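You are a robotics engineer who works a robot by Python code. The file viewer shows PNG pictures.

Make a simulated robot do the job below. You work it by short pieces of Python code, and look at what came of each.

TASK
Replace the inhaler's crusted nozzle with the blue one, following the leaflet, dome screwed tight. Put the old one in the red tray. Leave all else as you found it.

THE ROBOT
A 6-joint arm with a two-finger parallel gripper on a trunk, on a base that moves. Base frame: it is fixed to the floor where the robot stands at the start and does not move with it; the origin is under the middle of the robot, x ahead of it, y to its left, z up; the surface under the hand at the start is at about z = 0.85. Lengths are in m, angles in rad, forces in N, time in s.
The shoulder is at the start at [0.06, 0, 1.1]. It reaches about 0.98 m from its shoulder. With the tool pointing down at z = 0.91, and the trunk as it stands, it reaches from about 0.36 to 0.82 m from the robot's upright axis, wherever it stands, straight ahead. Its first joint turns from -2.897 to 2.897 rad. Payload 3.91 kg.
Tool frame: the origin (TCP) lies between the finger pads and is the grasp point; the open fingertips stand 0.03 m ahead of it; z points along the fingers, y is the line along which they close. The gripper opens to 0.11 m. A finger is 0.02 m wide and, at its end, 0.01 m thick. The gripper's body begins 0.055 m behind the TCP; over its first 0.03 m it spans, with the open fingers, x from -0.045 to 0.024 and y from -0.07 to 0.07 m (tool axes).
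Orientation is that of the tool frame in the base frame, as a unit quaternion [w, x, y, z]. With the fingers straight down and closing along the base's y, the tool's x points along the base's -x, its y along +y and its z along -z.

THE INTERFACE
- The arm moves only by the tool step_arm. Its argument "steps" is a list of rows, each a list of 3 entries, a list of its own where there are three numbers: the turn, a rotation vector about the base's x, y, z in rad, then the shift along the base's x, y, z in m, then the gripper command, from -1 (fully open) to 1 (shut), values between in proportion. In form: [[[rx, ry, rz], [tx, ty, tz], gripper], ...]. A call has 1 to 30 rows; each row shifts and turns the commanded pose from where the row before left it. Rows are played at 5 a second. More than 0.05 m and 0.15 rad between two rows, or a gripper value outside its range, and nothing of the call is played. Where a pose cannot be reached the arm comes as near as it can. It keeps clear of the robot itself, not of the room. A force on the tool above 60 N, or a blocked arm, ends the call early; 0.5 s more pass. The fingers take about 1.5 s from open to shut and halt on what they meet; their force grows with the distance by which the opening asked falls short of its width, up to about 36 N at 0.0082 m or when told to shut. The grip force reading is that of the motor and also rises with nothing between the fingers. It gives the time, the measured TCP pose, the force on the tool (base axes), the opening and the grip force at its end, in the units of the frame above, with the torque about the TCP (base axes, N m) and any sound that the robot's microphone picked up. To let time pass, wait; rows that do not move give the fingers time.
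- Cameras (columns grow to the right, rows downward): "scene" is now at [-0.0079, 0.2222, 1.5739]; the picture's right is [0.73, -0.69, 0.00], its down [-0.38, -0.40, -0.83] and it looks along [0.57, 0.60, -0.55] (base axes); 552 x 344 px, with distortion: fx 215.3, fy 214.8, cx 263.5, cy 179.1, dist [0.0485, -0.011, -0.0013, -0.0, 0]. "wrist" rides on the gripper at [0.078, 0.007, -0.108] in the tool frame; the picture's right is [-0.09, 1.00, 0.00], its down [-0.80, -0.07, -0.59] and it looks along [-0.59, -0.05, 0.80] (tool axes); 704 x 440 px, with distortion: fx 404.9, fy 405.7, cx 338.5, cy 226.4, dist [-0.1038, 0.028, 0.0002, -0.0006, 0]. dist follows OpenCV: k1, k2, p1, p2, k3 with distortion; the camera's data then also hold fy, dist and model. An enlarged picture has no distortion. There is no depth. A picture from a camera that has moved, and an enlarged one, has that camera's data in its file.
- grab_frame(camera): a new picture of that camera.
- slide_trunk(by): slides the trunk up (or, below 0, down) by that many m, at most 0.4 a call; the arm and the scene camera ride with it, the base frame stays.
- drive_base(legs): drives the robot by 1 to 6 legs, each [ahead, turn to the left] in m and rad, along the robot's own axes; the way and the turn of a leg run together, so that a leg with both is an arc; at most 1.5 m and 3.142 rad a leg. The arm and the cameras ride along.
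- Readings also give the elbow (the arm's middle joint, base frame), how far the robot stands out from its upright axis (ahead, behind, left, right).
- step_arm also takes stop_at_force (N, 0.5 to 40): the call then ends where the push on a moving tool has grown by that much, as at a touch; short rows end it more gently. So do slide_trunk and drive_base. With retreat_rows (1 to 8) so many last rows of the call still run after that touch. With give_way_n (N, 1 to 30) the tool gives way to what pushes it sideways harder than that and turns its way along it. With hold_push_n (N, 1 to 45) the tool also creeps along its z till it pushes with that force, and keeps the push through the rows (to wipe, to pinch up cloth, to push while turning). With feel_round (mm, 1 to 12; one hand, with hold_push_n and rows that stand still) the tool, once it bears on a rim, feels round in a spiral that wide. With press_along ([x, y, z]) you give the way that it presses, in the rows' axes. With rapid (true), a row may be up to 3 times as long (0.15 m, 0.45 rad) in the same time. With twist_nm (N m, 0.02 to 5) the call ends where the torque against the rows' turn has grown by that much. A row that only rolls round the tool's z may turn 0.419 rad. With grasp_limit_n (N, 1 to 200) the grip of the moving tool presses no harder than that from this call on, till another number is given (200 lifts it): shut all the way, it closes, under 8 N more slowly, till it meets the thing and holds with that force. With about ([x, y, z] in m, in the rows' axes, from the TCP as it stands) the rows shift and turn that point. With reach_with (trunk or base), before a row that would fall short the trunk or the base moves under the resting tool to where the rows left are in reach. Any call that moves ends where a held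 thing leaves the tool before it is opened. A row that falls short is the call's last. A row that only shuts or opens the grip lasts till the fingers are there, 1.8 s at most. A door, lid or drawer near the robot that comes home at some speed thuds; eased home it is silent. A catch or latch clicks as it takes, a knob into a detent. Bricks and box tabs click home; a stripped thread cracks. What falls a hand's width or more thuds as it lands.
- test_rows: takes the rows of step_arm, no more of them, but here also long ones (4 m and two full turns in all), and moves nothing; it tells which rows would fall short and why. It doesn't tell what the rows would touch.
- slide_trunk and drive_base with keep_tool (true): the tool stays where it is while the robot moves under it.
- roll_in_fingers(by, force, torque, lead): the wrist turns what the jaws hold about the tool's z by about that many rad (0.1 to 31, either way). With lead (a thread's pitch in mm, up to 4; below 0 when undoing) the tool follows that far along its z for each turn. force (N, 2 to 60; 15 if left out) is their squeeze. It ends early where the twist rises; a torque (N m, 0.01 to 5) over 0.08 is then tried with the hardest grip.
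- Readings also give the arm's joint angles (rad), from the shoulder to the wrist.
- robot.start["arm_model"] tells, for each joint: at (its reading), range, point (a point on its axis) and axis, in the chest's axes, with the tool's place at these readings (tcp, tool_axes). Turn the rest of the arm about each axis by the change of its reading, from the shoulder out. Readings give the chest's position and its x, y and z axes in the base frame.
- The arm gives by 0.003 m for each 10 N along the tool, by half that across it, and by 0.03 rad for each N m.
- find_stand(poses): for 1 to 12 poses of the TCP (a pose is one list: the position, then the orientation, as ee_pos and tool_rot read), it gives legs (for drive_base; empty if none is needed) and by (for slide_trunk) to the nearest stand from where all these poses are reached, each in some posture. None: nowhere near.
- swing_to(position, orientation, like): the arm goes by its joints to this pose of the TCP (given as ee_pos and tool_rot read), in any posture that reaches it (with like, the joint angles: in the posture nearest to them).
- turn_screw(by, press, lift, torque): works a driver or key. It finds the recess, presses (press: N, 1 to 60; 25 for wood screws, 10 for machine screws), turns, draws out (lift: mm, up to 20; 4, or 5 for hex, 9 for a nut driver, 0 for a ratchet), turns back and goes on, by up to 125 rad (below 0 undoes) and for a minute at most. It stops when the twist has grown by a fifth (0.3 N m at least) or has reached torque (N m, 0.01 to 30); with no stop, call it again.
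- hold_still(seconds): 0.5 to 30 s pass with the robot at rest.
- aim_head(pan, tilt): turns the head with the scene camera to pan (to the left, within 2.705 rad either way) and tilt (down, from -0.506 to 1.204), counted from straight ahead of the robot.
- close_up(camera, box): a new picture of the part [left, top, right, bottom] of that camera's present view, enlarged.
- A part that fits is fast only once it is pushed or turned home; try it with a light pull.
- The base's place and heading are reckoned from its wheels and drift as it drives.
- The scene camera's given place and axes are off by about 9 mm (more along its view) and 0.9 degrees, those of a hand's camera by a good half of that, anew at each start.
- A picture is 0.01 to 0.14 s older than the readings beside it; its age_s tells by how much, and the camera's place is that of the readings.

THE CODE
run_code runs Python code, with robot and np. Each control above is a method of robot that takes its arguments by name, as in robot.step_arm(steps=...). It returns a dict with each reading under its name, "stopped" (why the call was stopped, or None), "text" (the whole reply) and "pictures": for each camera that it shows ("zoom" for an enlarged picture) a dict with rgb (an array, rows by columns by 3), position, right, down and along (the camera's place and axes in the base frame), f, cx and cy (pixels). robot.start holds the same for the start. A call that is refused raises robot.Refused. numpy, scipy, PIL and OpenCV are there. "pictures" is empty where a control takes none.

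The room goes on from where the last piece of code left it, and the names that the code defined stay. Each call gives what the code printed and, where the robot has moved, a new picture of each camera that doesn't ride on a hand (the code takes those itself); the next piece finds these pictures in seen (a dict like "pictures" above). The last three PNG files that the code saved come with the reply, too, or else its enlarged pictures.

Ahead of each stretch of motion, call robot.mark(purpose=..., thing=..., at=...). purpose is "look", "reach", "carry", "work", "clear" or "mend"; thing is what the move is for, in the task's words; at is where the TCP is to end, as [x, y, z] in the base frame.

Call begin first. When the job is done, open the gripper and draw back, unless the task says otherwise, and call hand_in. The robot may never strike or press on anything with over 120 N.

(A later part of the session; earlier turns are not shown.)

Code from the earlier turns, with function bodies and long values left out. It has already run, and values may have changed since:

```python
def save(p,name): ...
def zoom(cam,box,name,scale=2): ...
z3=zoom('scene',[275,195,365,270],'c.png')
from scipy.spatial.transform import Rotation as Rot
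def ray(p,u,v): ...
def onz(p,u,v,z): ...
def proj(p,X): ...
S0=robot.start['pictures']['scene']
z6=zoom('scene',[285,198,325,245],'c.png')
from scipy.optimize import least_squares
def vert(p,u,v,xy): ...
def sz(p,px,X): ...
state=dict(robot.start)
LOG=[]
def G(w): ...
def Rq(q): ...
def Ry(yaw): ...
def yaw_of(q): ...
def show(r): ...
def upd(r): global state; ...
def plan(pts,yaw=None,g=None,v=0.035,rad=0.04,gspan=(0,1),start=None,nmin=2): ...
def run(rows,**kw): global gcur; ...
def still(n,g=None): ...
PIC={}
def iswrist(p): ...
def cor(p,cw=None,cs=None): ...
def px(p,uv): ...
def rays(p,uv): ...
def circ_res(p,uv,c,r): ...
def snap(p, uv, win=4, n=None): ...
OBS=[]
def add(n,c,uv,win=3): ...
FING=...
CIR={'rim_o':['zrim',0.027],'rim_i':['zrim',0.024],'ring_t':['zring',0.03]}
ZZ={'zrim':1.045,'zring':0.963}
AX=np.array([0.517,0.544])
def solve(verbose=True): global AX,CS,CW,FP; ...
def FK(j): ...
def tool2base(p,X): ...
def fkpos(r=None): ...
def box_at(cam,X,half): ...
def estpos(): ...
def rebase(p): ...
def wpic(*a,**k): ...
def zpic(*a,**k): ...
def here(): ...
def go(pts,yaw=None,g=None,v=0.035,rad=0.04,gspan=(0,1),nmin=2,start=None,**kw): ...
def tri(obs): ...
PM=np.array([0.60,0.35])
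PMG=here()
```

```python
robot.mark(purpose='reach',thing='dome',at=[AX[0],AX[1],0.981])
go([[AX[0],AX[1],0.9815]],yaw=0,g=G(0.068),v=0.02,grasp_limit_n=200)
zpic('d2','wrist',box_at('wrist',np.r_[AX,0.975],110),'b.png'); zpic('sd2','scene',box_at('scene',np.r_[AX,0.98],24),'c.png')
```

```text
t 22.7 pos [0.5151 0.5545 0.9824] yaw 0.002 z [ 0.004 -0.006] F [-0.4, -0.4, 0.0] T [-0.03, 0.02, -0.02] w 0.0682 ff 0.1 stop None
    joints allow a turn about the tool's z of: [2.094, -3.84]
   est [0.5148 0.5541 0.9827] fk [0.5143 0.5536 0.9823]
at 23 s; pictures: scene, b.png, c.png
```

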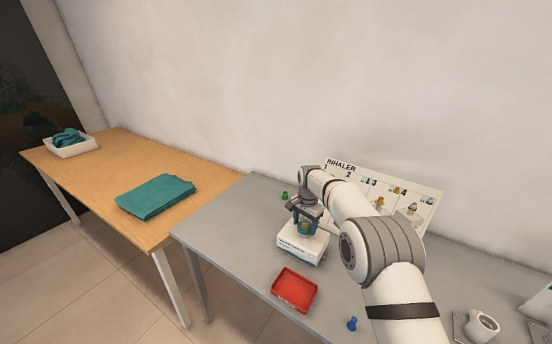

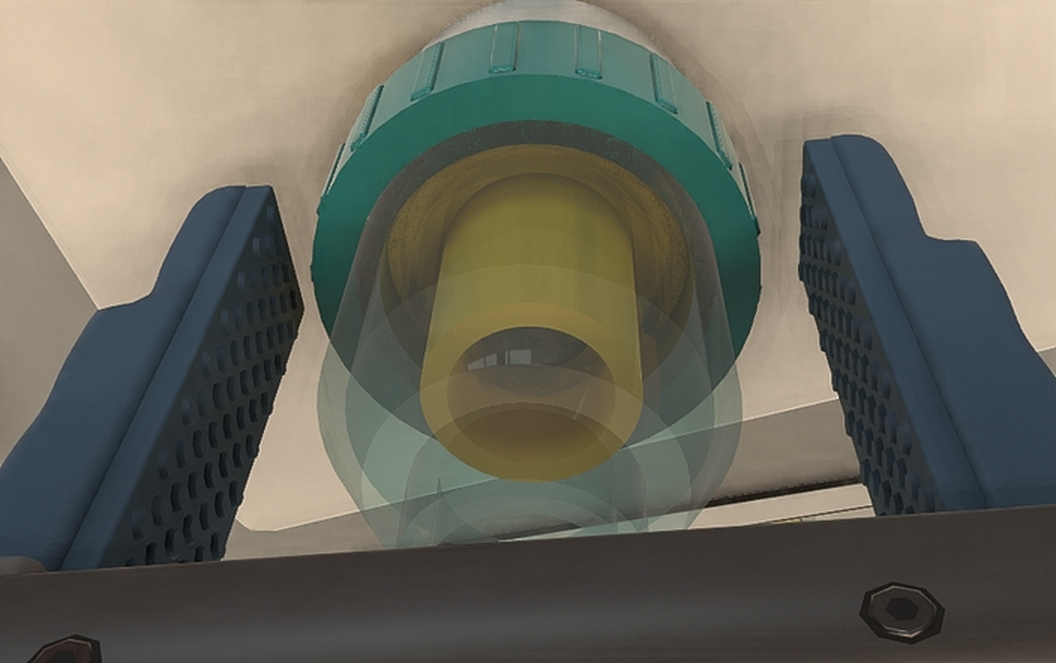

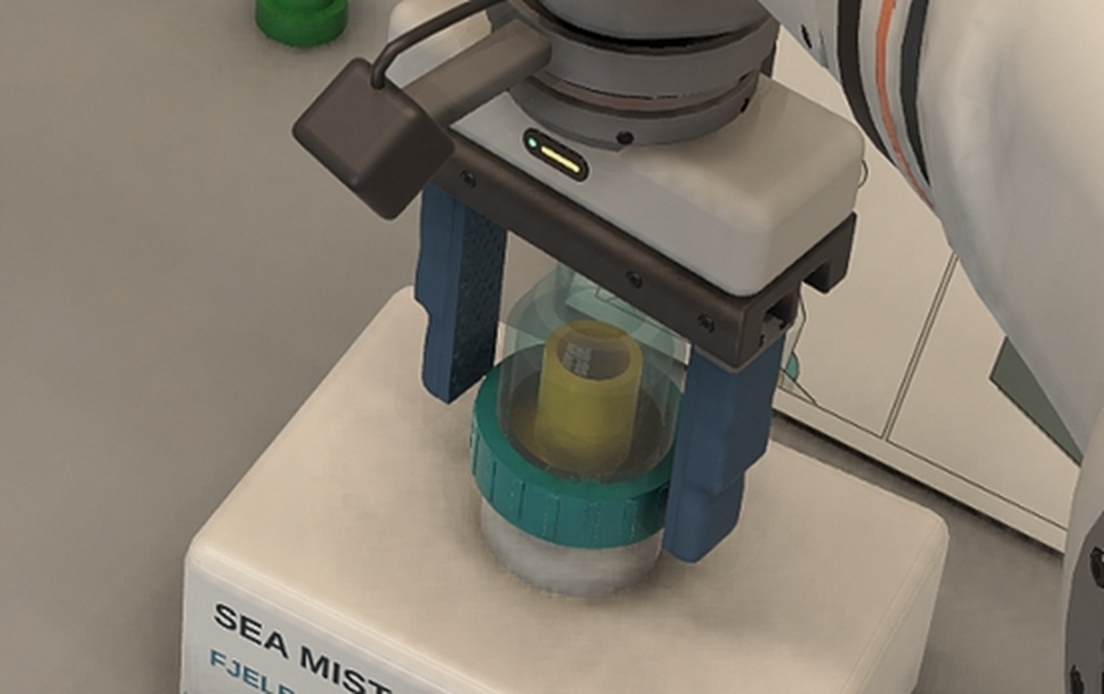

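```python
def locate(n,items,x0=None):
    # items: (points, dz, radius); fits a vertical axis and height in this one picture; returns place and offset from the TCP
    p=cor(PIC[n]); 
    x0=np.r_[p['est'][:2],p['est'][2]-0.02] if x0 is None else x0
    s=least_squares(lambda x:np.concatenate([circ_res(p,uv,x+[0,0,dz],r) for uv,dz,r in items]),x0,x_scale=0.001,loss='soft_l1')
    off=s.x-p['est']; print(n,'at',s.x,'from TCP',off,'tool',Rq(p['q']).inv().apply(off),'rms %.2f'%np.sqrt(np.mean(s.fun**2))); return s.x
uv=snap(PIC['d2'],[(313,255),(322,200),(365,135),(450,86),(540,74),(630,92),(705,145),(752,215),(761,272),(745,340),(325,325),(400,420),(680,418)],2)
uv2=snap(PIC['d2'],[(420,395),(435,345),(480,312),(535,302),(590,315),(630,352),(642,400),(625,445),(585,473),(530,482),(475,470),(435,438)],2)
locate('d2',[(uv,0,CIR['ring_t'][1])]); locate('d2',[(uv,0,CIR['ring_t'][1]),(uv2,ZZ['zbaf']-ZZ['zring'],CIR['baf_o'][1])])
print(state['joint angles'],state['tool_rot'],Rot.from_matrix(FK(state['joint angles'])[1]).as_matrix()[:,2])
for l in LOG: print(l['t'],FK(l['joint angles'])[1][:,2],Rq(l['tool_rot']).as_matrix()[:,2],fkpos(l)-l['ee_pos'])
```

```text
d2 at [0.5166 0.5531 0.9648] from TCP [ 0.0018 -0.001  -0.0179] tool [-0.0017 -0.0009  0.0179] rms 1.01
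d2 at [0.5165 0.5532 0.9652] from TCP [ 0.0017 -0.001  -0.0175] tool [-0.0016 -0.0009  0.0176] rms 1.03
[-0.885, 1.004, 0.0, 0.929, -0.005, 1.213, 0.885] [0.002, -0.001, 1.0, -0.003] [ 0.0009 -0.0063 -1.    ]
3.2 [-0.0009 -0.001  -1.    ] [-0.    -0.002 -1.   ] [-0.0003  0.0004 -0.0007]
5.1 [ 0.0039  0.0016 -1.    ] [ 0.002 -0.    -1.   ] [0.0007 0.0006 0.0014]
6.6 [ 0.0013 -0.0015 -1.    ] [-0.    -0.002 -1.   ] [-0.0006 -0.      0.0008]
9.0 [ 0.0001 -0.003  -1.    ] [-0.002 -0.004 -1.   ] [-0.0006 -0.0007  0.0007]
11.1 [-0.0006 -0.0038 -1.    ] [-0.002 -0.002 -1.   ] [-0.0002 -0.0002  0.0001]
14.0 [ 0.0002 -0.0027 -1.    ] [-0.002 -0.004 -1.   ] [ 0.0001 -0.0001  0.0011]
16.8 [-0.0003 -0.002  -1.    ] [-0.002 -0.002 -1.   ] [ 0.0002 -0.0005  0.0005]
17.6 [-0.0011 -0.0025 -1.    ] [-0.002 -0.002 -1.   ] [ 0.0001 -0.0006 -0.    ]
20.9 [-0.0024  0.0016 -1.    ] [-0.002  0.002 -1.   ] [ 0.0007 -0.0008  0.0012]
22.7 [ 0.0009 -0.0063 -1.    ] [ 0.004 -0.006 -1.   ] [-0.0008 -0.0009 -0.0001]
at 23 s; pictures: none, as the robot has not moved
```

```python
run([[[0.002,0.002,0],[0.0017,-0.001,-0.001],G(0.064)],[[0,0,0],[0,0,0],1.0]]+still(3,1.0))
print(here(),fkpos())
def auto(n,c,r,ang,win=5):
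    # outline points of a level circle, starting from its expected place
    p=cor(PIC[n]); a=np.radians(np.array(ang,float)); X=np.array(c)+r*np.stack([np.cos(a),np.sin(a),0*a],1)
    uv=(proj(p,X)+0.5)*PIC[n]['scale']-0.5; return snap(PIC[n],uv,win)
zpic('d3','wrist',box_at('wrist',np.r_[AX,0.975],110),'b.png')
uv=auto('d3',np.r_[AX,ZZ['zring']],CIR['ring_t'][1],[60,120,135,150,165,180,195,210,225,240,300,0,30,330],8)
locate('d3',[(uv,0,CIR['ring_t'][1])])
```

```text
t 24.3 pos [0.5179 0.5541 0.982 ] yaw 0.000 z [-0.004  0.   ] F [-0.1, 1.8, 1.4] T [0.11, 0.02, 0.09] w 0.0548 ff 35.7 stop None
    mean force: [-0.93, -0.27, 1.09] | joints allow a turn about the tool's z of: [2.094, -3.84]
[0.518  0.5533 0.9822] [0.5181 0.5527 0.9819]
d3 at [0.5175 0.553  0.9654] from TCP [-0.0004 -0.0003 -0.0167] tool [ 0.0004 -0.0003  0.0167] rms 1.93
at 24 s; pictures: scene, b.png
```

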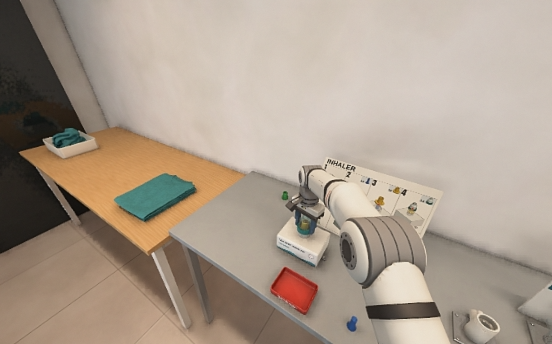

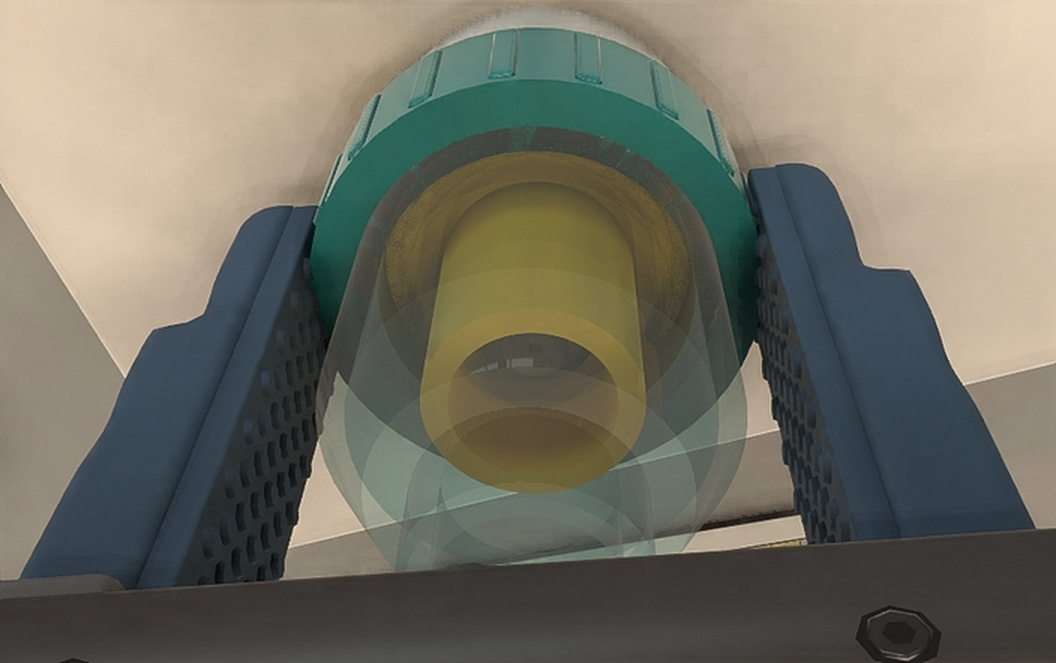

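```python
DG=here()
robot.mark(purpose='work',thing='dome',at=[AX[0],AX[1],0.99])
r=robot.roll_in_fingers(by=-19,force=30,torque=1.5,lead=-3); upd(r); print(r['text'])
print(here())
wpic('d4','b.png'); zpic('sd4','scene',box_at('scene',np.r_[AX,0.98],24),'c.png')
```

```text
t 86.7 pos [0.5182 0.5527 0.9894] yaw -2.794 z [-0.0036 -0.0027] F [-0.2, -0.5, 1.1] T [0.0, 0.01, -0.02] w 0.0695 ff 0.1 stop None
    mean force: [0.08, -0.07, 0.31] | fingers rolled: -16.057 | strokes: 6
t: 86.7
ee_pos: [0.5182, 0.5527, 0.9894]
tool_rot: [0.001, 0.985, 0.173, -0.002]
ft_force: [-0.2, -0.5, 1.1]
mean force: [0.08, -0.07, 0.31]
wrist_torque: [0.0, 0.01, -0.02]
gripper_width: 0.0695
finger_force: 0.1
joint angles: [-0.88, 1.0, 0.0, 0.915, 0.002, 1.23, -2.611]
elbow: [0.2883, 0.2736, 1.2854]
trunk travel left (down, up): [-0.525, 0.085]
robot x, y, heading: [-0.0018, 0.003, 0.002]
stands out: [0.619, 0.26, 0.614, 0.263]
chest position: [0.0004, -0.0011, 1.098]
chest axes: [[1.0, 0.0, -0.0001], [0.0, 1.0, -0.0001], [0.0001, 0.0001, 1.0]]
head pan, tilt: [0.812, 0.585]
fingers rolled: -16.057
strokes: 6
[0.5172 0.5532 0.9903]
at 87 s; pictures: scene, b.png, c.png
```

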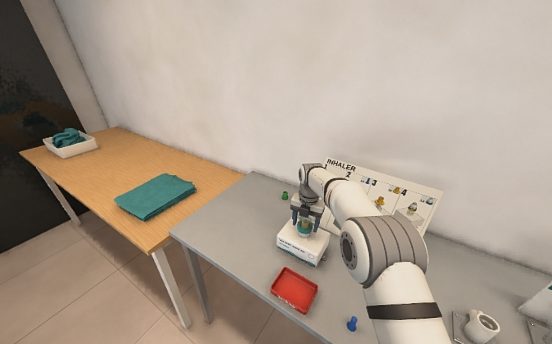

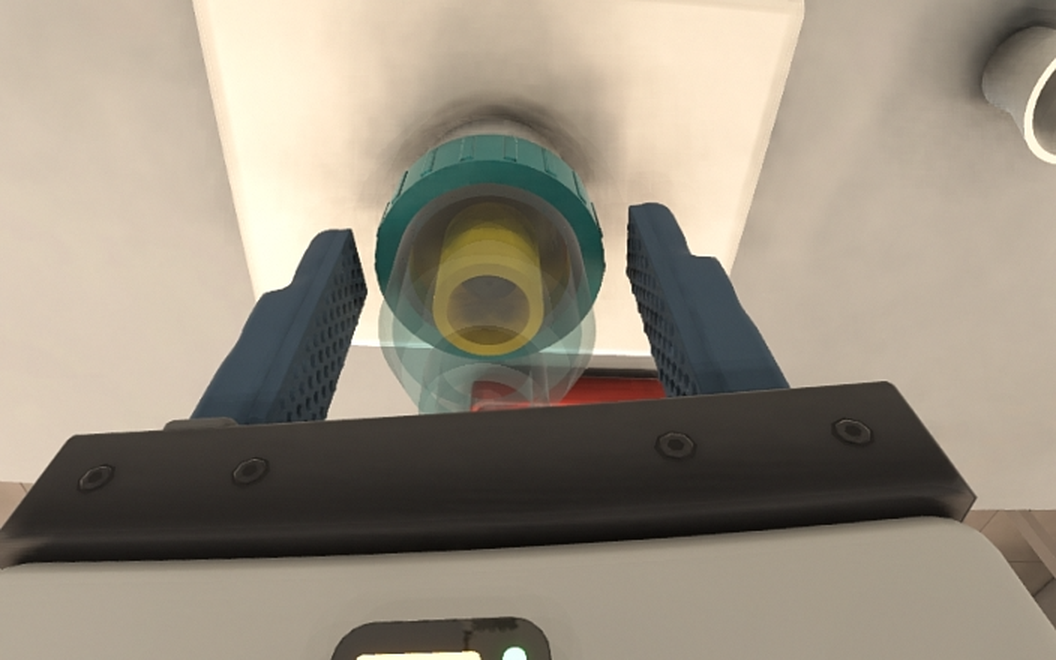

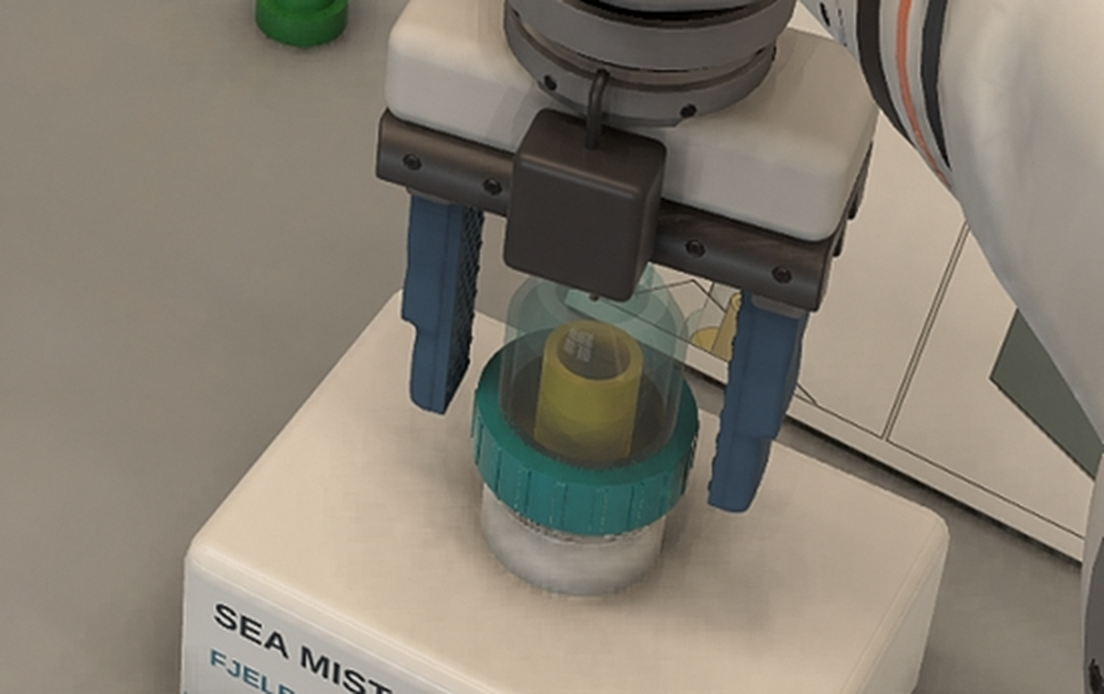

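```python
gcur=G(0.0695)
zpic('d5','wrist',box_at('wrist',np.r_[AX,0.975],110),'a.png')
zpic('sd5','scene',box_at('scene',np.r_[AX,0.955],12),'b.png')
```

```text
at 87 s; pictures: a.png, b.png
```

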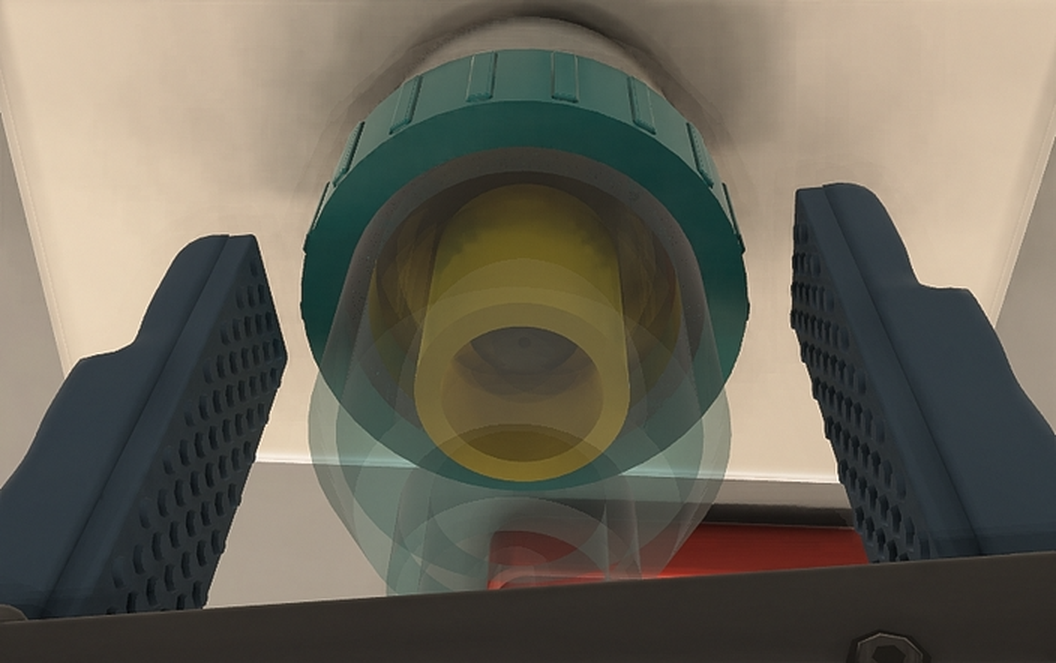

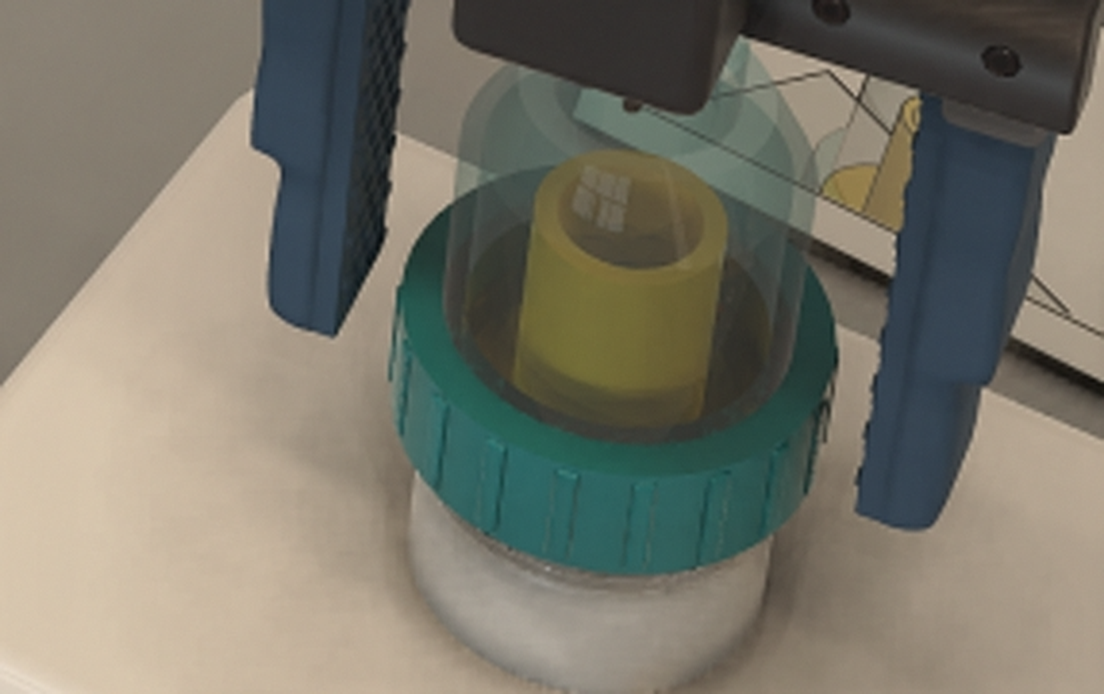

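```python
CIR['ring_u']=['zringu',CIR['ring_t'][1]]; ZZ['zringu']=0.97
uv=snap(PIC['d5'],[(301,285),(312,228),(355,160),(440,111),(525,99),(615,116),(690,165),(738,240),(748,300),(730,365),(315,355),(390,445),(660,445)],3)
uv2=snap(PIC['d5'],[(414,390),(430,343),(470,313),(525,301),(578,315),(616,350),(630,398),(612,443),(575,471),(522,481),(468,468),(428,435)],3)
uv3=snap(PIC['d5'],[(441,392),(455,355),(485,334),(525,326),(565,336),(592,361),(603,398),(590,433),(455,430)],3)
locate('d5',[(uv,0,CIR['ring_t'][1])]); locate('d5',[(uv2,0,CIR['baf_o'][1]),(uv3,0,CIR['baf_i'][1])])
OBS.append(('d5','ring_u',uv)); OBS.append(('d5','baf_o',uv2)); OBS.append(('d5','baf_i',uv3))
FING.append(('d5',-1,(254,234),(288,358))); FING.append(('d5',1,(796,189),(791,316)))
add('sd5','ring_u',[(402,285),(420,240),(412,345),(460,410),(540,460),(630,476),(720,466),(795,420),(836,345),(825,290)],0)
solve()
```

```text
d5 at [0.5169 0.5537 0.9707] from TCP [-0.0003  0.0005 -0.0196] tool [-0.     -0.0006  0.0196] rms 1.05
d5 at [0.5171 0.5537 0.9891] from TCP [-0.0001  0.0005 -0.0012] tool [ 0.0001 -0.0005  0.0012] rms 0.76
CW [ 0.0039  0.0041 -0.0022 -0.0019  0.0017 -0.0005] CS [ 0.0024 -0.0051  0.0192 -0.002  -0.0041  0.01  ] FP [ 0.0009 -0.0002  0.    ]
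AX [0.5168 0.5531] sd [0.0001 0.    ]
{'zbaf': np.float64(0.9885), 'zrim': np.float64(1.0465), 'zring': np.float64(0.9655), 'zringb': np.float64(0.9457), 'zringu': np.float64(0.9704)} [0.0005 0.0005 0.0005 0.001  0.0005]
{'rim_o': np.float64(0.0518), 'rim_i': np.float64(0.0458), 'ring_t': np.float64(0.0573), 'baf_o': np.float64(0.0251), 'baf_i': np.float64(0.019), 'ring_b': np.float64(0.055), 'ring_u': np.float64(0.0573)}
{'m1:rim_o': 0.74, 'm1:rim_i': 0.37, 'm1:ring_t': 1.94, 'z6:rim_o': 0.28, 'z6:rim_i': 0.24, 'z6:ring_t': 1.32, 'm2:rim_o': 1.4, 'm2:ring_t': 1.14, 'm2:rim_i': 1.52, 'm3:rim_o': 1.93, 'm3:rim_i': 1.33, 'm3:ring_t': 1.96, 'd1:ring_t': 1.17, 'd1:baf_o': 0.64, 'd1:baf_i': 0.55, 'sd:baf_o': 0.38, 'sd:baf_i': 0.25, 'sd:ring_t': 2.21, 'sd:ring_b': 0.67, 'd5:ring_u': 1.34, 'd5:baf_o': 0.89, 'd5:baf_i': 0.65, 'sd5:ring_u': 1.63, 'f0L': 1.48, 'f0R': 2.0, 'f1L': 2.52, 'f1R': 2.45, 'm2': 0.66, 's2': 0.35, 'm3': 0.35, 's3': 1.02, 'd1': 0.67, 'sd1': 0.58, 'd5': 1.12, 'prior': 0.89}
at 87 s; pictures: none, as the robot has not moved
```

```python
robot.mark(purpose='work',thing='dome',at=[AX[0],AX[1],0.99])
run([[[0,0,0],[-0.0002,0.0002,-0.0035],gcur]])
r=robot.roll_in_fingers(by=-12,force=25,torque=1.0,lead=-2); upd(r); print(r['joint angles'])
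print(here())
wpic('d6','b.png'); zpic('sd6','scene',box_at('scene',np.r_[AX,0.98],24),'c.png')
```

```text
t 87.4 pos [0.5175 0.5532 0.9864] yaw -2.794 z [-0.0036 -0.0027] F [0.2, 0.2, 0.4] T [-0.01, 0.0, -0.02] w 0.0695 ff 0.0 stop None
    joints allow a turn about the tool's z of: [5.585, -0.349]
t 103.6 pos [0.5177 0.5536 0.9931] yaw -2.794 z [-0.0013 -0.0043] F [0.8, 1.0, 0.1] T [-0.02, -0.03, -0.02] w 0.0548 ff 22.8 stop it has come off its thread and is still held
    fingers rolled: -3.142 | strokes: 2 | stopped: it has come off its thread and is still held
[-0.881, 1.0, 0.0, 0.908, -0.002, 1.237, -2.609]
[0.5176 0.5538 0.9932]
at 104 s; pictures: scene, b.png, c.png
```

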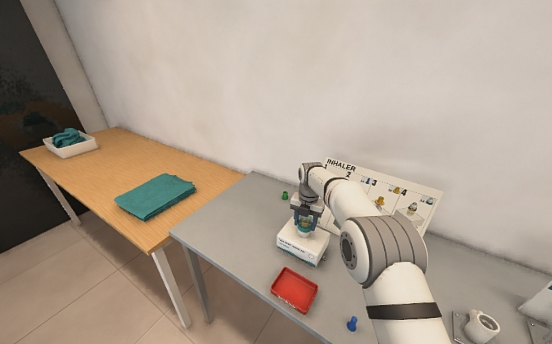

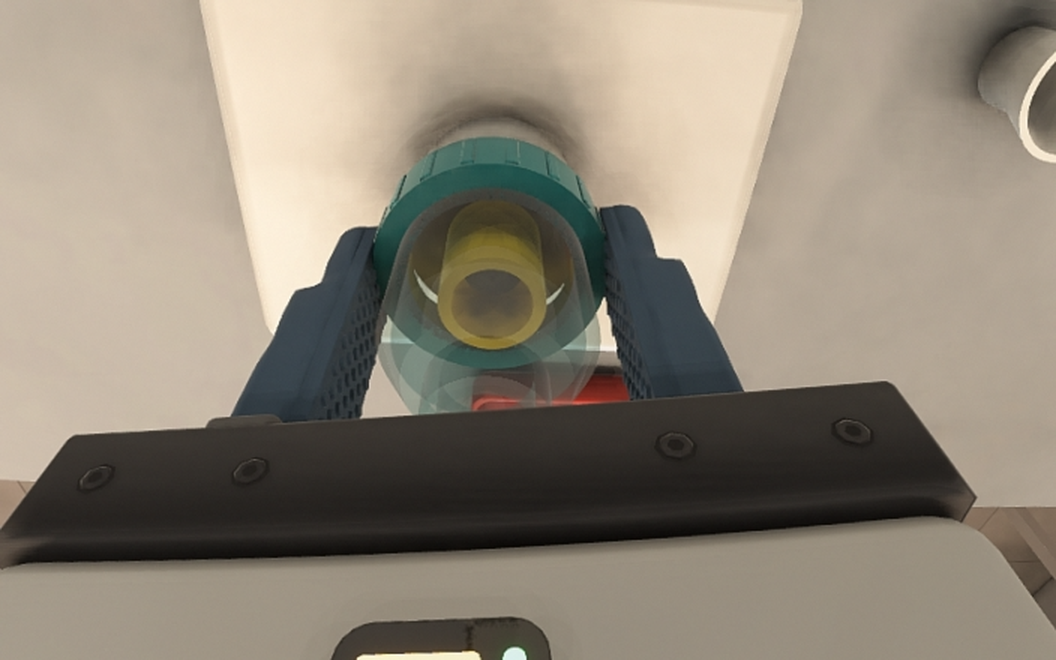

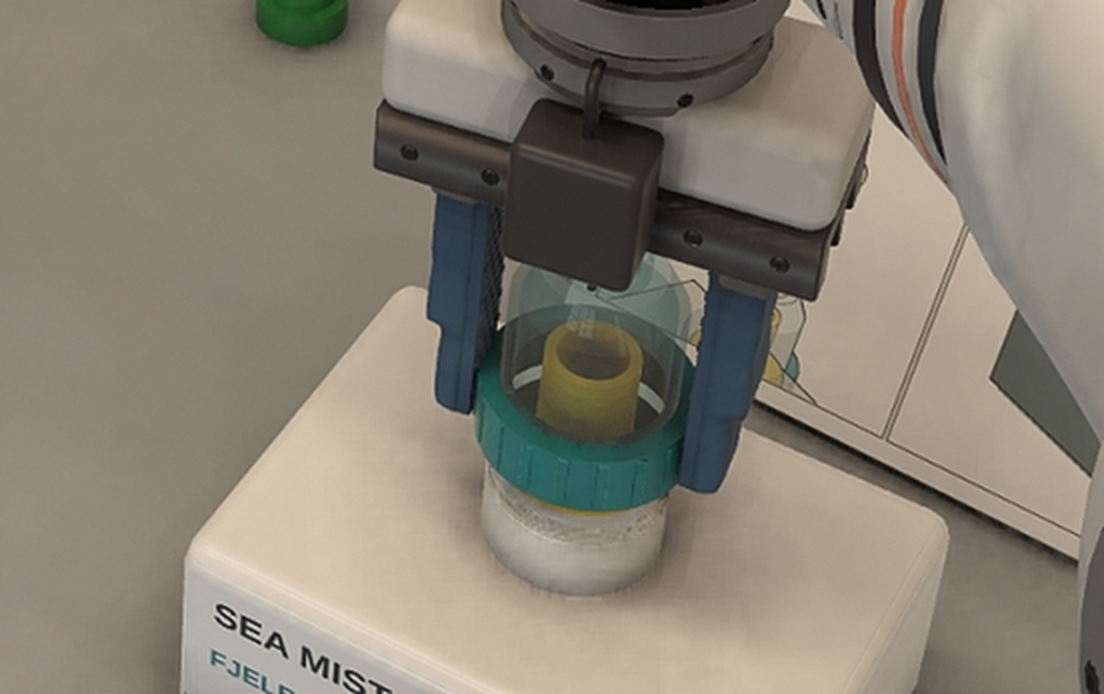

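```python
gcur=1.0
DOFF=here()
zpic('d7','wrist',box_at('wrist',np.r_[AX,0.985],110))
uv=auto('d7',np.r_[AX,0.9775],CIR['ring_t'][1],np.array([60,135,150,165,180,195,210,225,300,45,315])+200,8); locate('d7',[(uv,0,CIR['ring_t'][1])])
_plan=plan
def plan(pts,yaw=None,g=None,v=0.035,rad=0.04,gspan=(0,1),start=None,nmin=2,dyaw=0,yspan=(0,1)):
    rows=_plan(pts,None,g,v,rad,gspan,start,max(nmin,int(abs(dyaw)/0.125/(yspan[1]-yspan[0]))+3 if dyaw else nmin))
    L=np.r_[0,np.cumsum([np.linalg.norm(r[1]) for r in rows])]; f=np.clip((L/L[-1]-yspan[0])/(yspan[1]-yspan[0]),0,1)
    for i,r in enumerate(rows): r[0]=[0,0,float(dyaw*(f[i+1]-f[i]))]
    return rows
def go(pts,g=None,v=0.035,rad=0.04,gspan=(0,1),nmin=2,start=None,dyaw=0,yspan=(0,1),**kw):
    r=run(plan(pts,None,g,v,rad,gspan,here() if start is None else start,nmin,dyaw,yspan),**kw); print('   est',here(),'fk',fkpos()); return r
def down(n,step=0.002,f=2.5,**kw):
    r=run([[[0,0,0],[0,0,-step],gcur]]*n,stop_at_force=f,**kw); print('   est',here(),'fk',fkpos()); return r
PD=np.array([0.525,0.345])
robot.mark(purpose='carry',thing='dome',at=[PD[0],PD[1],0.886])
a=DOFF
rows=[[[0,0,0],[0,0,d],1.0] for d in (0.004,0.008,0.012,0.014)]
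rows+=plan([[a[0],a[1],1.075],[PD[0],PD[1]+0.02,1.04],[PD[0],PD[1],0.96],[PD[0],PD[1],0.897]],start=a+[0,0,0.038],rad=0.06,dyaw=-0.348,yspan=(0.1,0.7))
print(robot.test_rows(steps=rows)['text'],len(rows))
run(rows,grasp_limit_n=25); print(here())
down(10)
wpic('d8','b.png'); zpic('sd8','scene',box_at('scene',np.r_[AX,0.96],15),'c.png')
```

```text
d7 at [0.5181 0.5538 0.9781] from TCP [ 0.0005  0.     -0.0151] tool [0.0005 0.0001 0.0151] rms 0.13
every row is in reach 17
t 107.5 pos [0.5237 0.3444 0.8954] yaw -3.136 z [-0.004 -0.002] F [0.6, -0.3, 0.2] T [-0.02, 0.03, 0.02] w 0.0548 ff 21.4 stop None
    joints allow a turn about the tool's z of: [5.411, -0.524]
[0.524  0.3448 0.8963]
t 109.8 pos [0.5247 0.3443 0.8827] yaw -3.136 z [-0.004 -0.002] F [-0.3, 0.1, 1.1] T [-0.01, -0.03, 0.05] w 0.0548 ff 22.0 stop stopped in row 9: the force on the tool changed by as much as was asked; the commanded pose now lies on the row's line, as far along as the tool got
    joints allow a turn about the tool's z of: [5.411, -0.524] | stopped in row 9: the force on the tool changed by as much as was asked; the commanded pose now lies on the row's line, as far along as the tool got
   est [0.5244 0.3452 0.8827] fk [0.5244 0.3453 0.8828]
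at 110 s; pictures: scene, b.png, c.png
```

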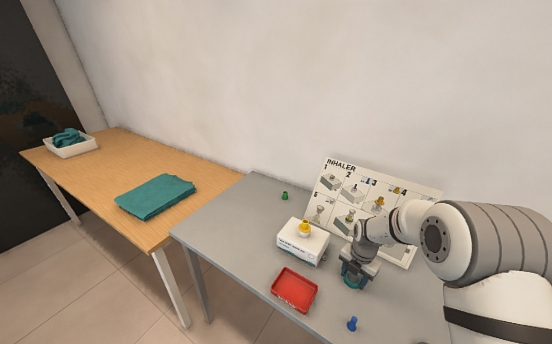

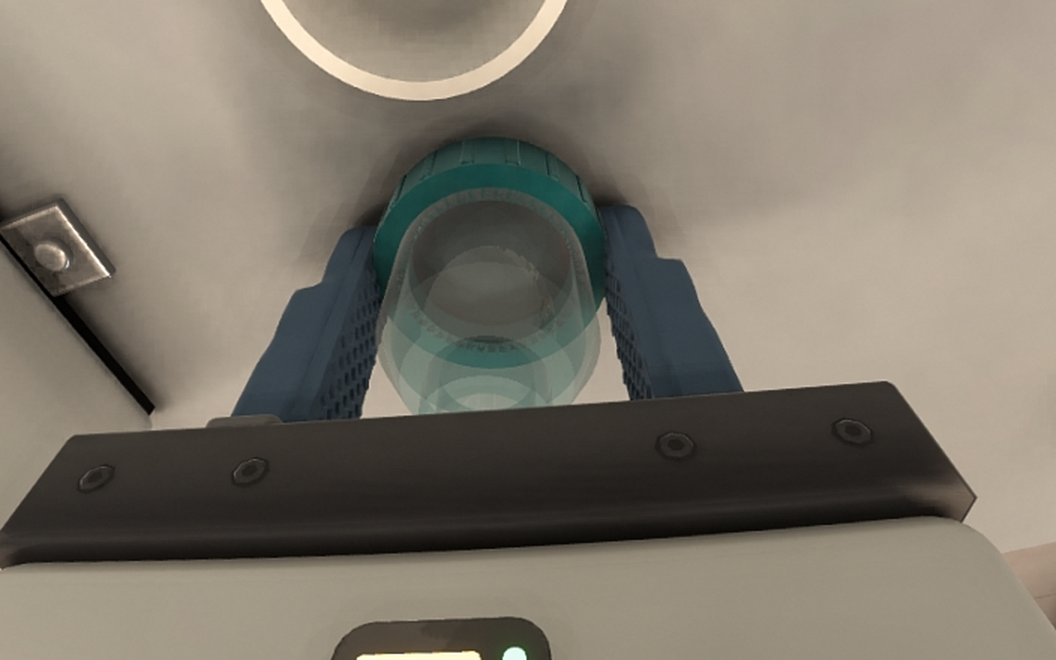

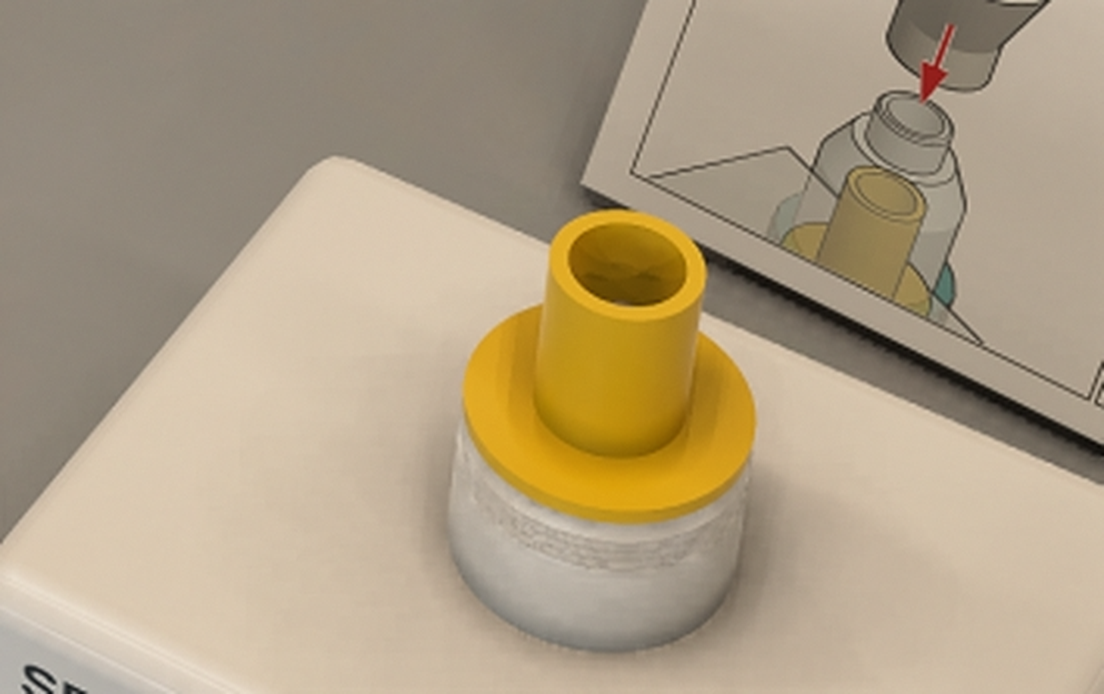

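```python
PDG=here()
CIR['fl_t']=['zfl',0.022]; ZZ['zfl']=0.961
add('sd8','fl_t',[(464,385),(480,340),(520,312),(475,430),(520,480),(580,507),(640,511),(705,495),(745,455),(755,410),(735,362)],2)
add('sd8','baf_o',[(550,258),(567,226),(605,210),(650,214),(690,238),(706,272),(692,303),(650,320),(605,316),(565,293)],2)
add('sd8','baf_i',[(568,260),(582,234),(612,223),(645,226),(675,245),(687,272),(675,296),(645,306),(610,303),(580,286)],2)
solve(False); print(AX,ZZ,CIR['fl_t'])
robot.mark(purpose='clear',thing='dome',at=[PDG[0],PDG[1],0.97])
run(still(1,G(0.070)))
zpic('drel','wrist',[190,60,470,235])
robot.mark(purpose='reach',thing='baffle',at=[AX[0],AX[1],0.998])
go([[PDG[0],PDG[1],1.01],[0.52,0.45,1.06],[AX[0],AX[1],1.06],[AX[0],AX[1],1.0]],g=G(0.042),gspan=(0.3,0.8),v=0.04,rad=0.04)
zpic('b1','wrist',box_at('wrist',np.r_[AX,0.975],90),'b.png'); zpic('sb1','scene',box_at('scene',np.r_[AX,0.98],20),'c.png')
```

```text
[0.5168 0.5531] {'zrim': np.float64(1.0464447631232519), 'zring': np.float64(0.9654647141175237), 'zbaf': np.float64(0.9885236224882256), 'zringb': np.float64(0.9457641676599543), 'zringu': np.float64(0.9704250881586459), 'zfl': np.float64(0.9570876774311239)} ['zfl', np.float64(0.023874398466854116)]
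t 110.3 pos [0.5248 0.3444 0.8824] yaw -3.136 z [-0.004 -0.002] F [-0.1, -0.3, 0.2] T [0.04, -0.01, 0.03] w 0.0699 ff 0.1 stop None
    mean force: [0.16, 0.09, 0.06] | joints allow a turn about the tool's z of: [5.411, -0.524]
t 113.2 pos [0.5169 0.5544 0.9991] yaw -3.134 z [-0.004 -0.008] F [0.1, 0.3, 0.9] T [0.0, 0.02, 0.02] w 0.0418 ff 0.0 stop None
    joints allow a turn about the tool's z of: [5.236, -0.698]
   est [0.5172 0.5537 0.9994] fk [0.5173 0.5536 0.9993]
at 113 s; pictures: scene, b.png, c.png
```

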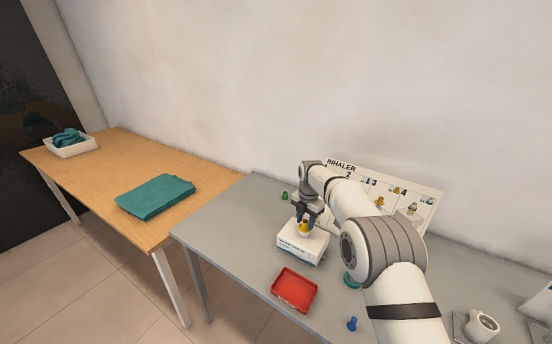

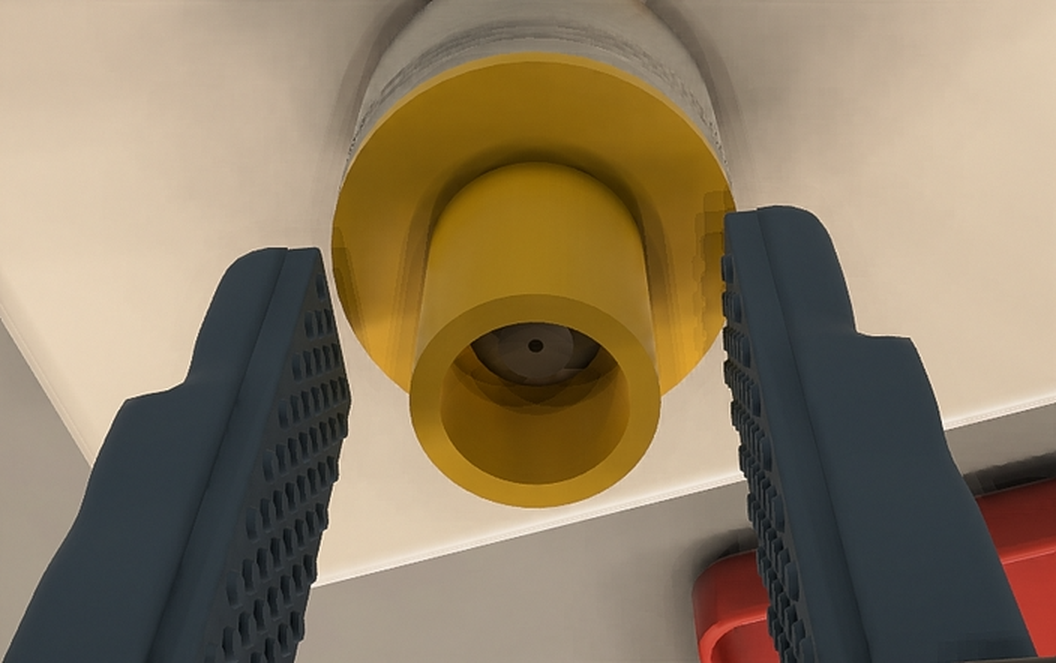

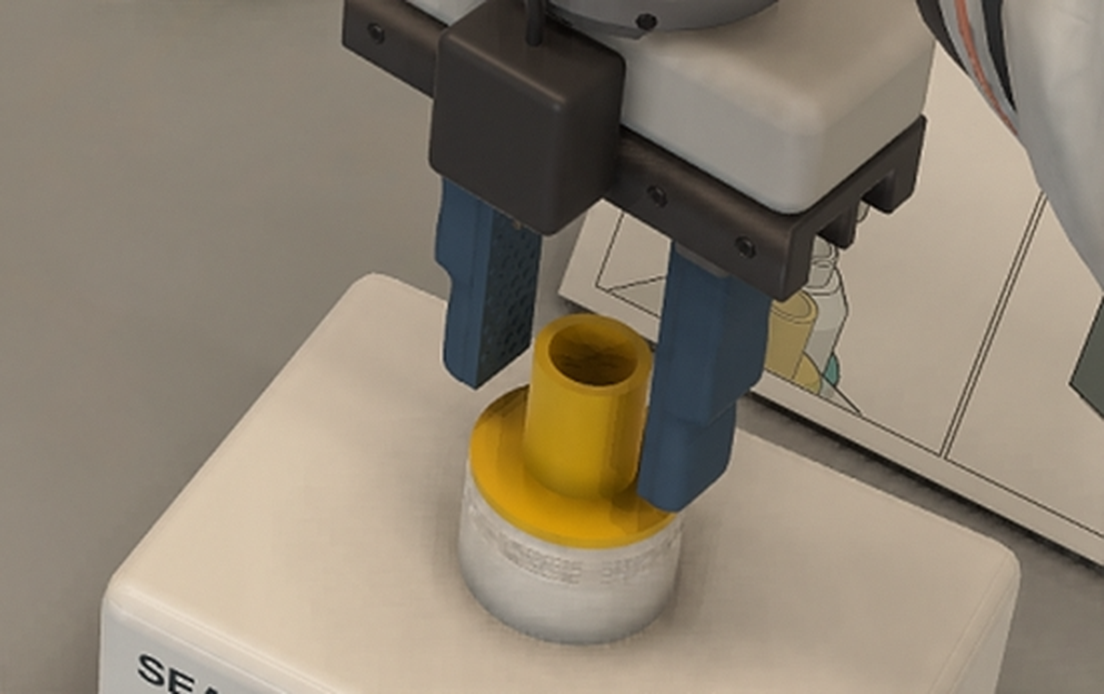

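```python
A12=np.arange(0,360,30)
def loc_baf(n,c,win=6):
    u1=auto(n,c,CIR['baf_o'][1],A12,win); x=locate(n,[(u1,0,CIR['baf_o'][1])],np.array(c))
    u1=auto(n,x,CIR['baf_o'][1],A12,3); u2=auto(n,x,CIR['baf_i'][1],A12,3)
    return locate(n,[(u1,0,CIR['baf_o'][1]),(u2,0,CIR['baf_i'][1])],x)
x=loc_baf('b1',np.r_[AX,ZZ['zbaf']])
off=x-PIC['b1']['est']
assert np.linalg.norm(off[:2])<0.003
run([[[0.004,-0.003,0],[off[0],off[1],-0.003],G(0.034)],[[0,0,0],[0,0,0],1.0]]+still(2,1.0),grasp_limit_n=18)
BG=here(); print(BG)
zpic('b2','wrist',box_at('wrist',np.r_[AX,0.975],90)); x=loc_baf('b2',np.r_[AX,ZZ['zbaf']]); BOFF=x-PIC['b2']['est']
robot.mark(purpose='work',thing='baffle',at=[AX[0],AX[1],BG[2]+0.04])
run([[[0,0,0],[0,0,d],1.0] for d in (0.002,0.003,0.005,0.005,0.005,0.005,0.005,0.005,0.005)],stop_at_force=18)
zpic('b3','wrist',box_at('wrist',np.r_[AX,0.99],110),'b.png'); zpic('sb3','scene',box_at('scene',np.r_[AX,0.98],20),'c.png')
```

```text
b1 at [0.5166 0.5529 0.9886] from TCP [-0.0006 -0.0009 -0.0109] tool [-0.0005  0.0008  0.0109] rms 0.09
b1 at [0.5167 0.5529 0.9887] from TCP [-0.0005 -0.0009 -0.0108] tool [-0.0005  0.0008  0.0108] rms 0.29
t 114.8 pos [0.5162 0.5528 0.9963] yaw -3.136 z [ 0.002 -0.002] F [0.2, 0.2, -0.7] T [0.0, 0.0, 0.0] w 0.0236 ff 15.7 stop None
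    mean force: [0.16, 0.0, 0.27] | joints allow a turn about the tool's z of: [5.236, -0.698]
[0.5165 0.5524 0.9959]
b2 at [0.5167 0.5528 0.9878] from TCP [ 0.0003  0.0004 -0.0081] tool [ 0.0003 -0.0004  0.0081] rms 1.29
b2 at [0.517  0.5526 0.9883] from TCP [ 0.0006  0.0002 -0.0076] tool [ 0.0005 -0.0002  0.0076] rms 1.38
t 117.1 pos [0.516  0.5519 1.0368] yaw -3.136 z [ 0.002 -0.002] F [-0.1, -0.1, 0.4] T [0.02, -0.01, -0.01] w 0.0236 ff 16.1 stop None
    joints allow a turn about the tool's z of: [5.236, -0.698]
at 117 s; pictures: scene, b.png, c.png
```

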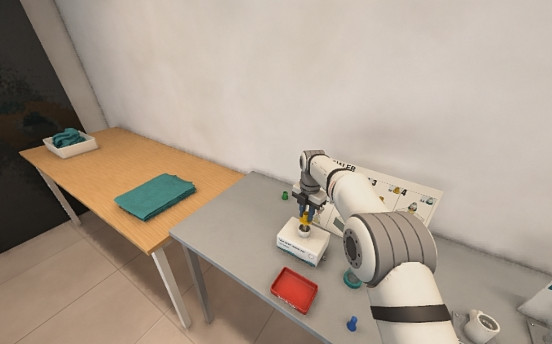

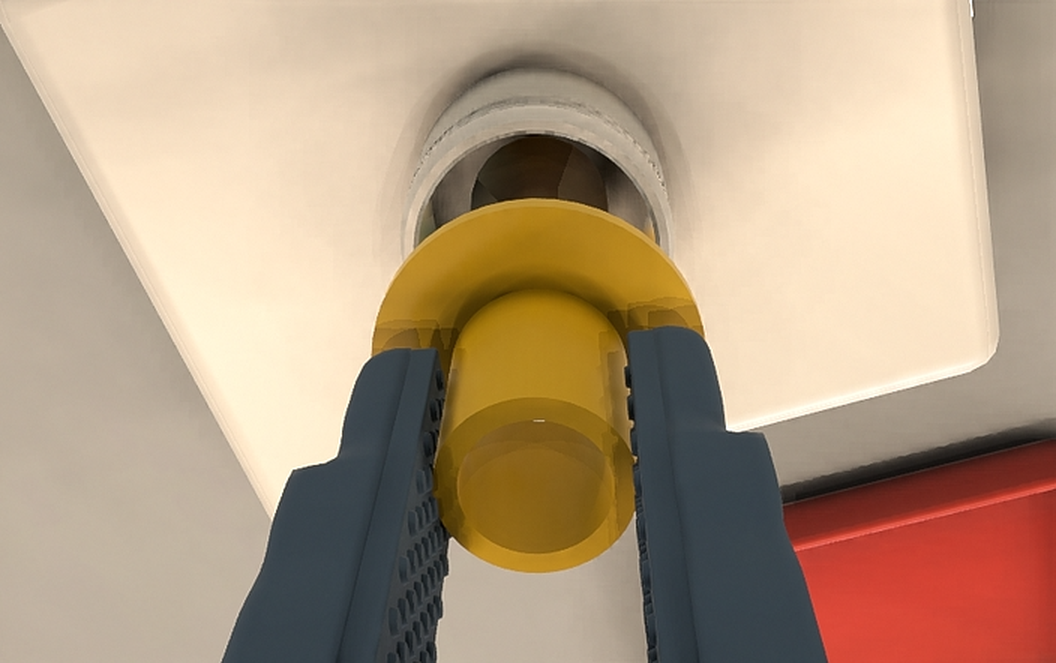

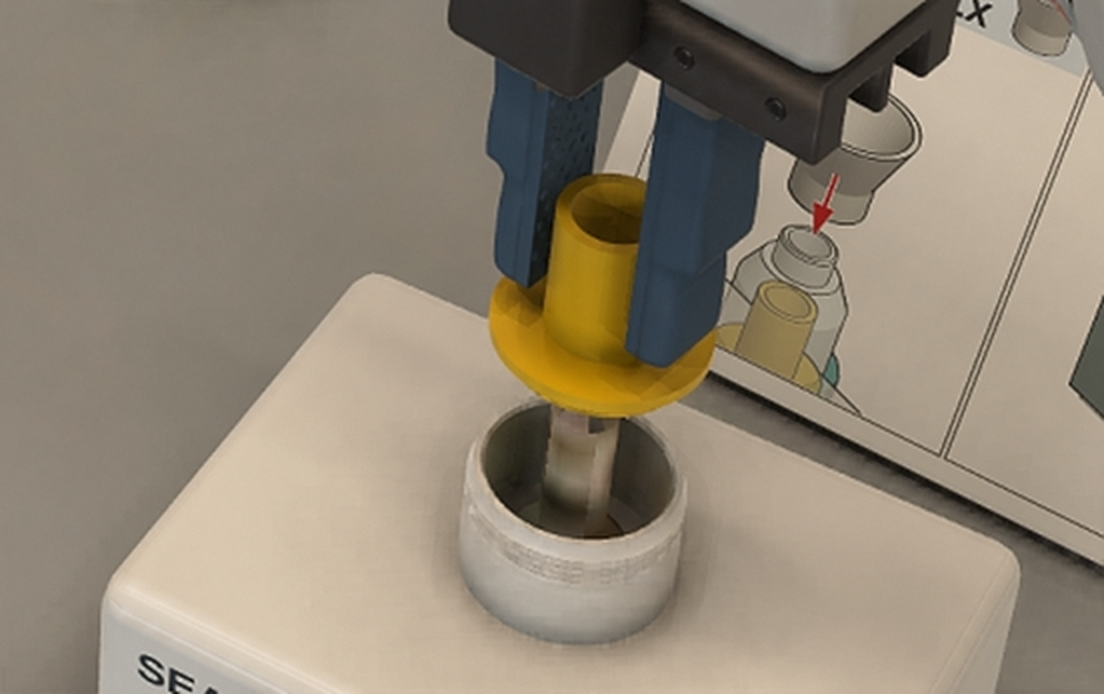

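```python
PB=np.array([0.452,0.345]); a=here()
robot.mark(purpose='carry',thing='baffle',at=[PB[0],PB[1],0.897])
go([[a[0],a[1],1.06],[PB[0]+0.005,PB[1]+0.02,1.03],[PB[0],PB[1],0.96],[PB[0],PB[1],0.91]],rad=0.05)
down(12)
wpic('b4','a.png'); zpic('sn1','scene',box_at('scene',np.r_[AX,0.955],13),'c.png'); zpic('sb4','scene',box_at('scene',np.r_[0.42,0.31,0.87],28),'b.png')
```

```text
t 119.8 pos [0.4511 0.3448 0.9068] yaw -3.136 z [ 0.002 -0.002] F [0.6, 0.4, 0.6] T [0.03, 0.0, 0.05] w 0.0236 ff 16.3 stop None
    joints allow a turn about the tool's z of: [5.411, -0.524]
   est [0.4511 0.3444 0.9082] fk [0.4509 0.344  0.9084]
t 121.9 pos [0.4514 0.3464 0.8967] yaw -3.136 z [ 0.002 -0.002] F [0.9, 0.1, 1.4] T [0.02, 0.03, -0.01] w 0.0236 ff 16.1 stop stopped in row 8: the force on the tool changed by as much as was asked; the commanded pose now lies on the row's line, as far along as the tool got
    joints allow a turn about the tool's z of: [5.411, -0.524] | stopped in row 8: the force on the tool changed by as much as was asked; the commanded pose now lies on the row's line, as far along as the tool got
   est [0.4513 0.3455 0.8972] fk [0.4512 0.3451 0.8969]
at 122 s; pictures: scene, a.png, c.png, b.png
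```

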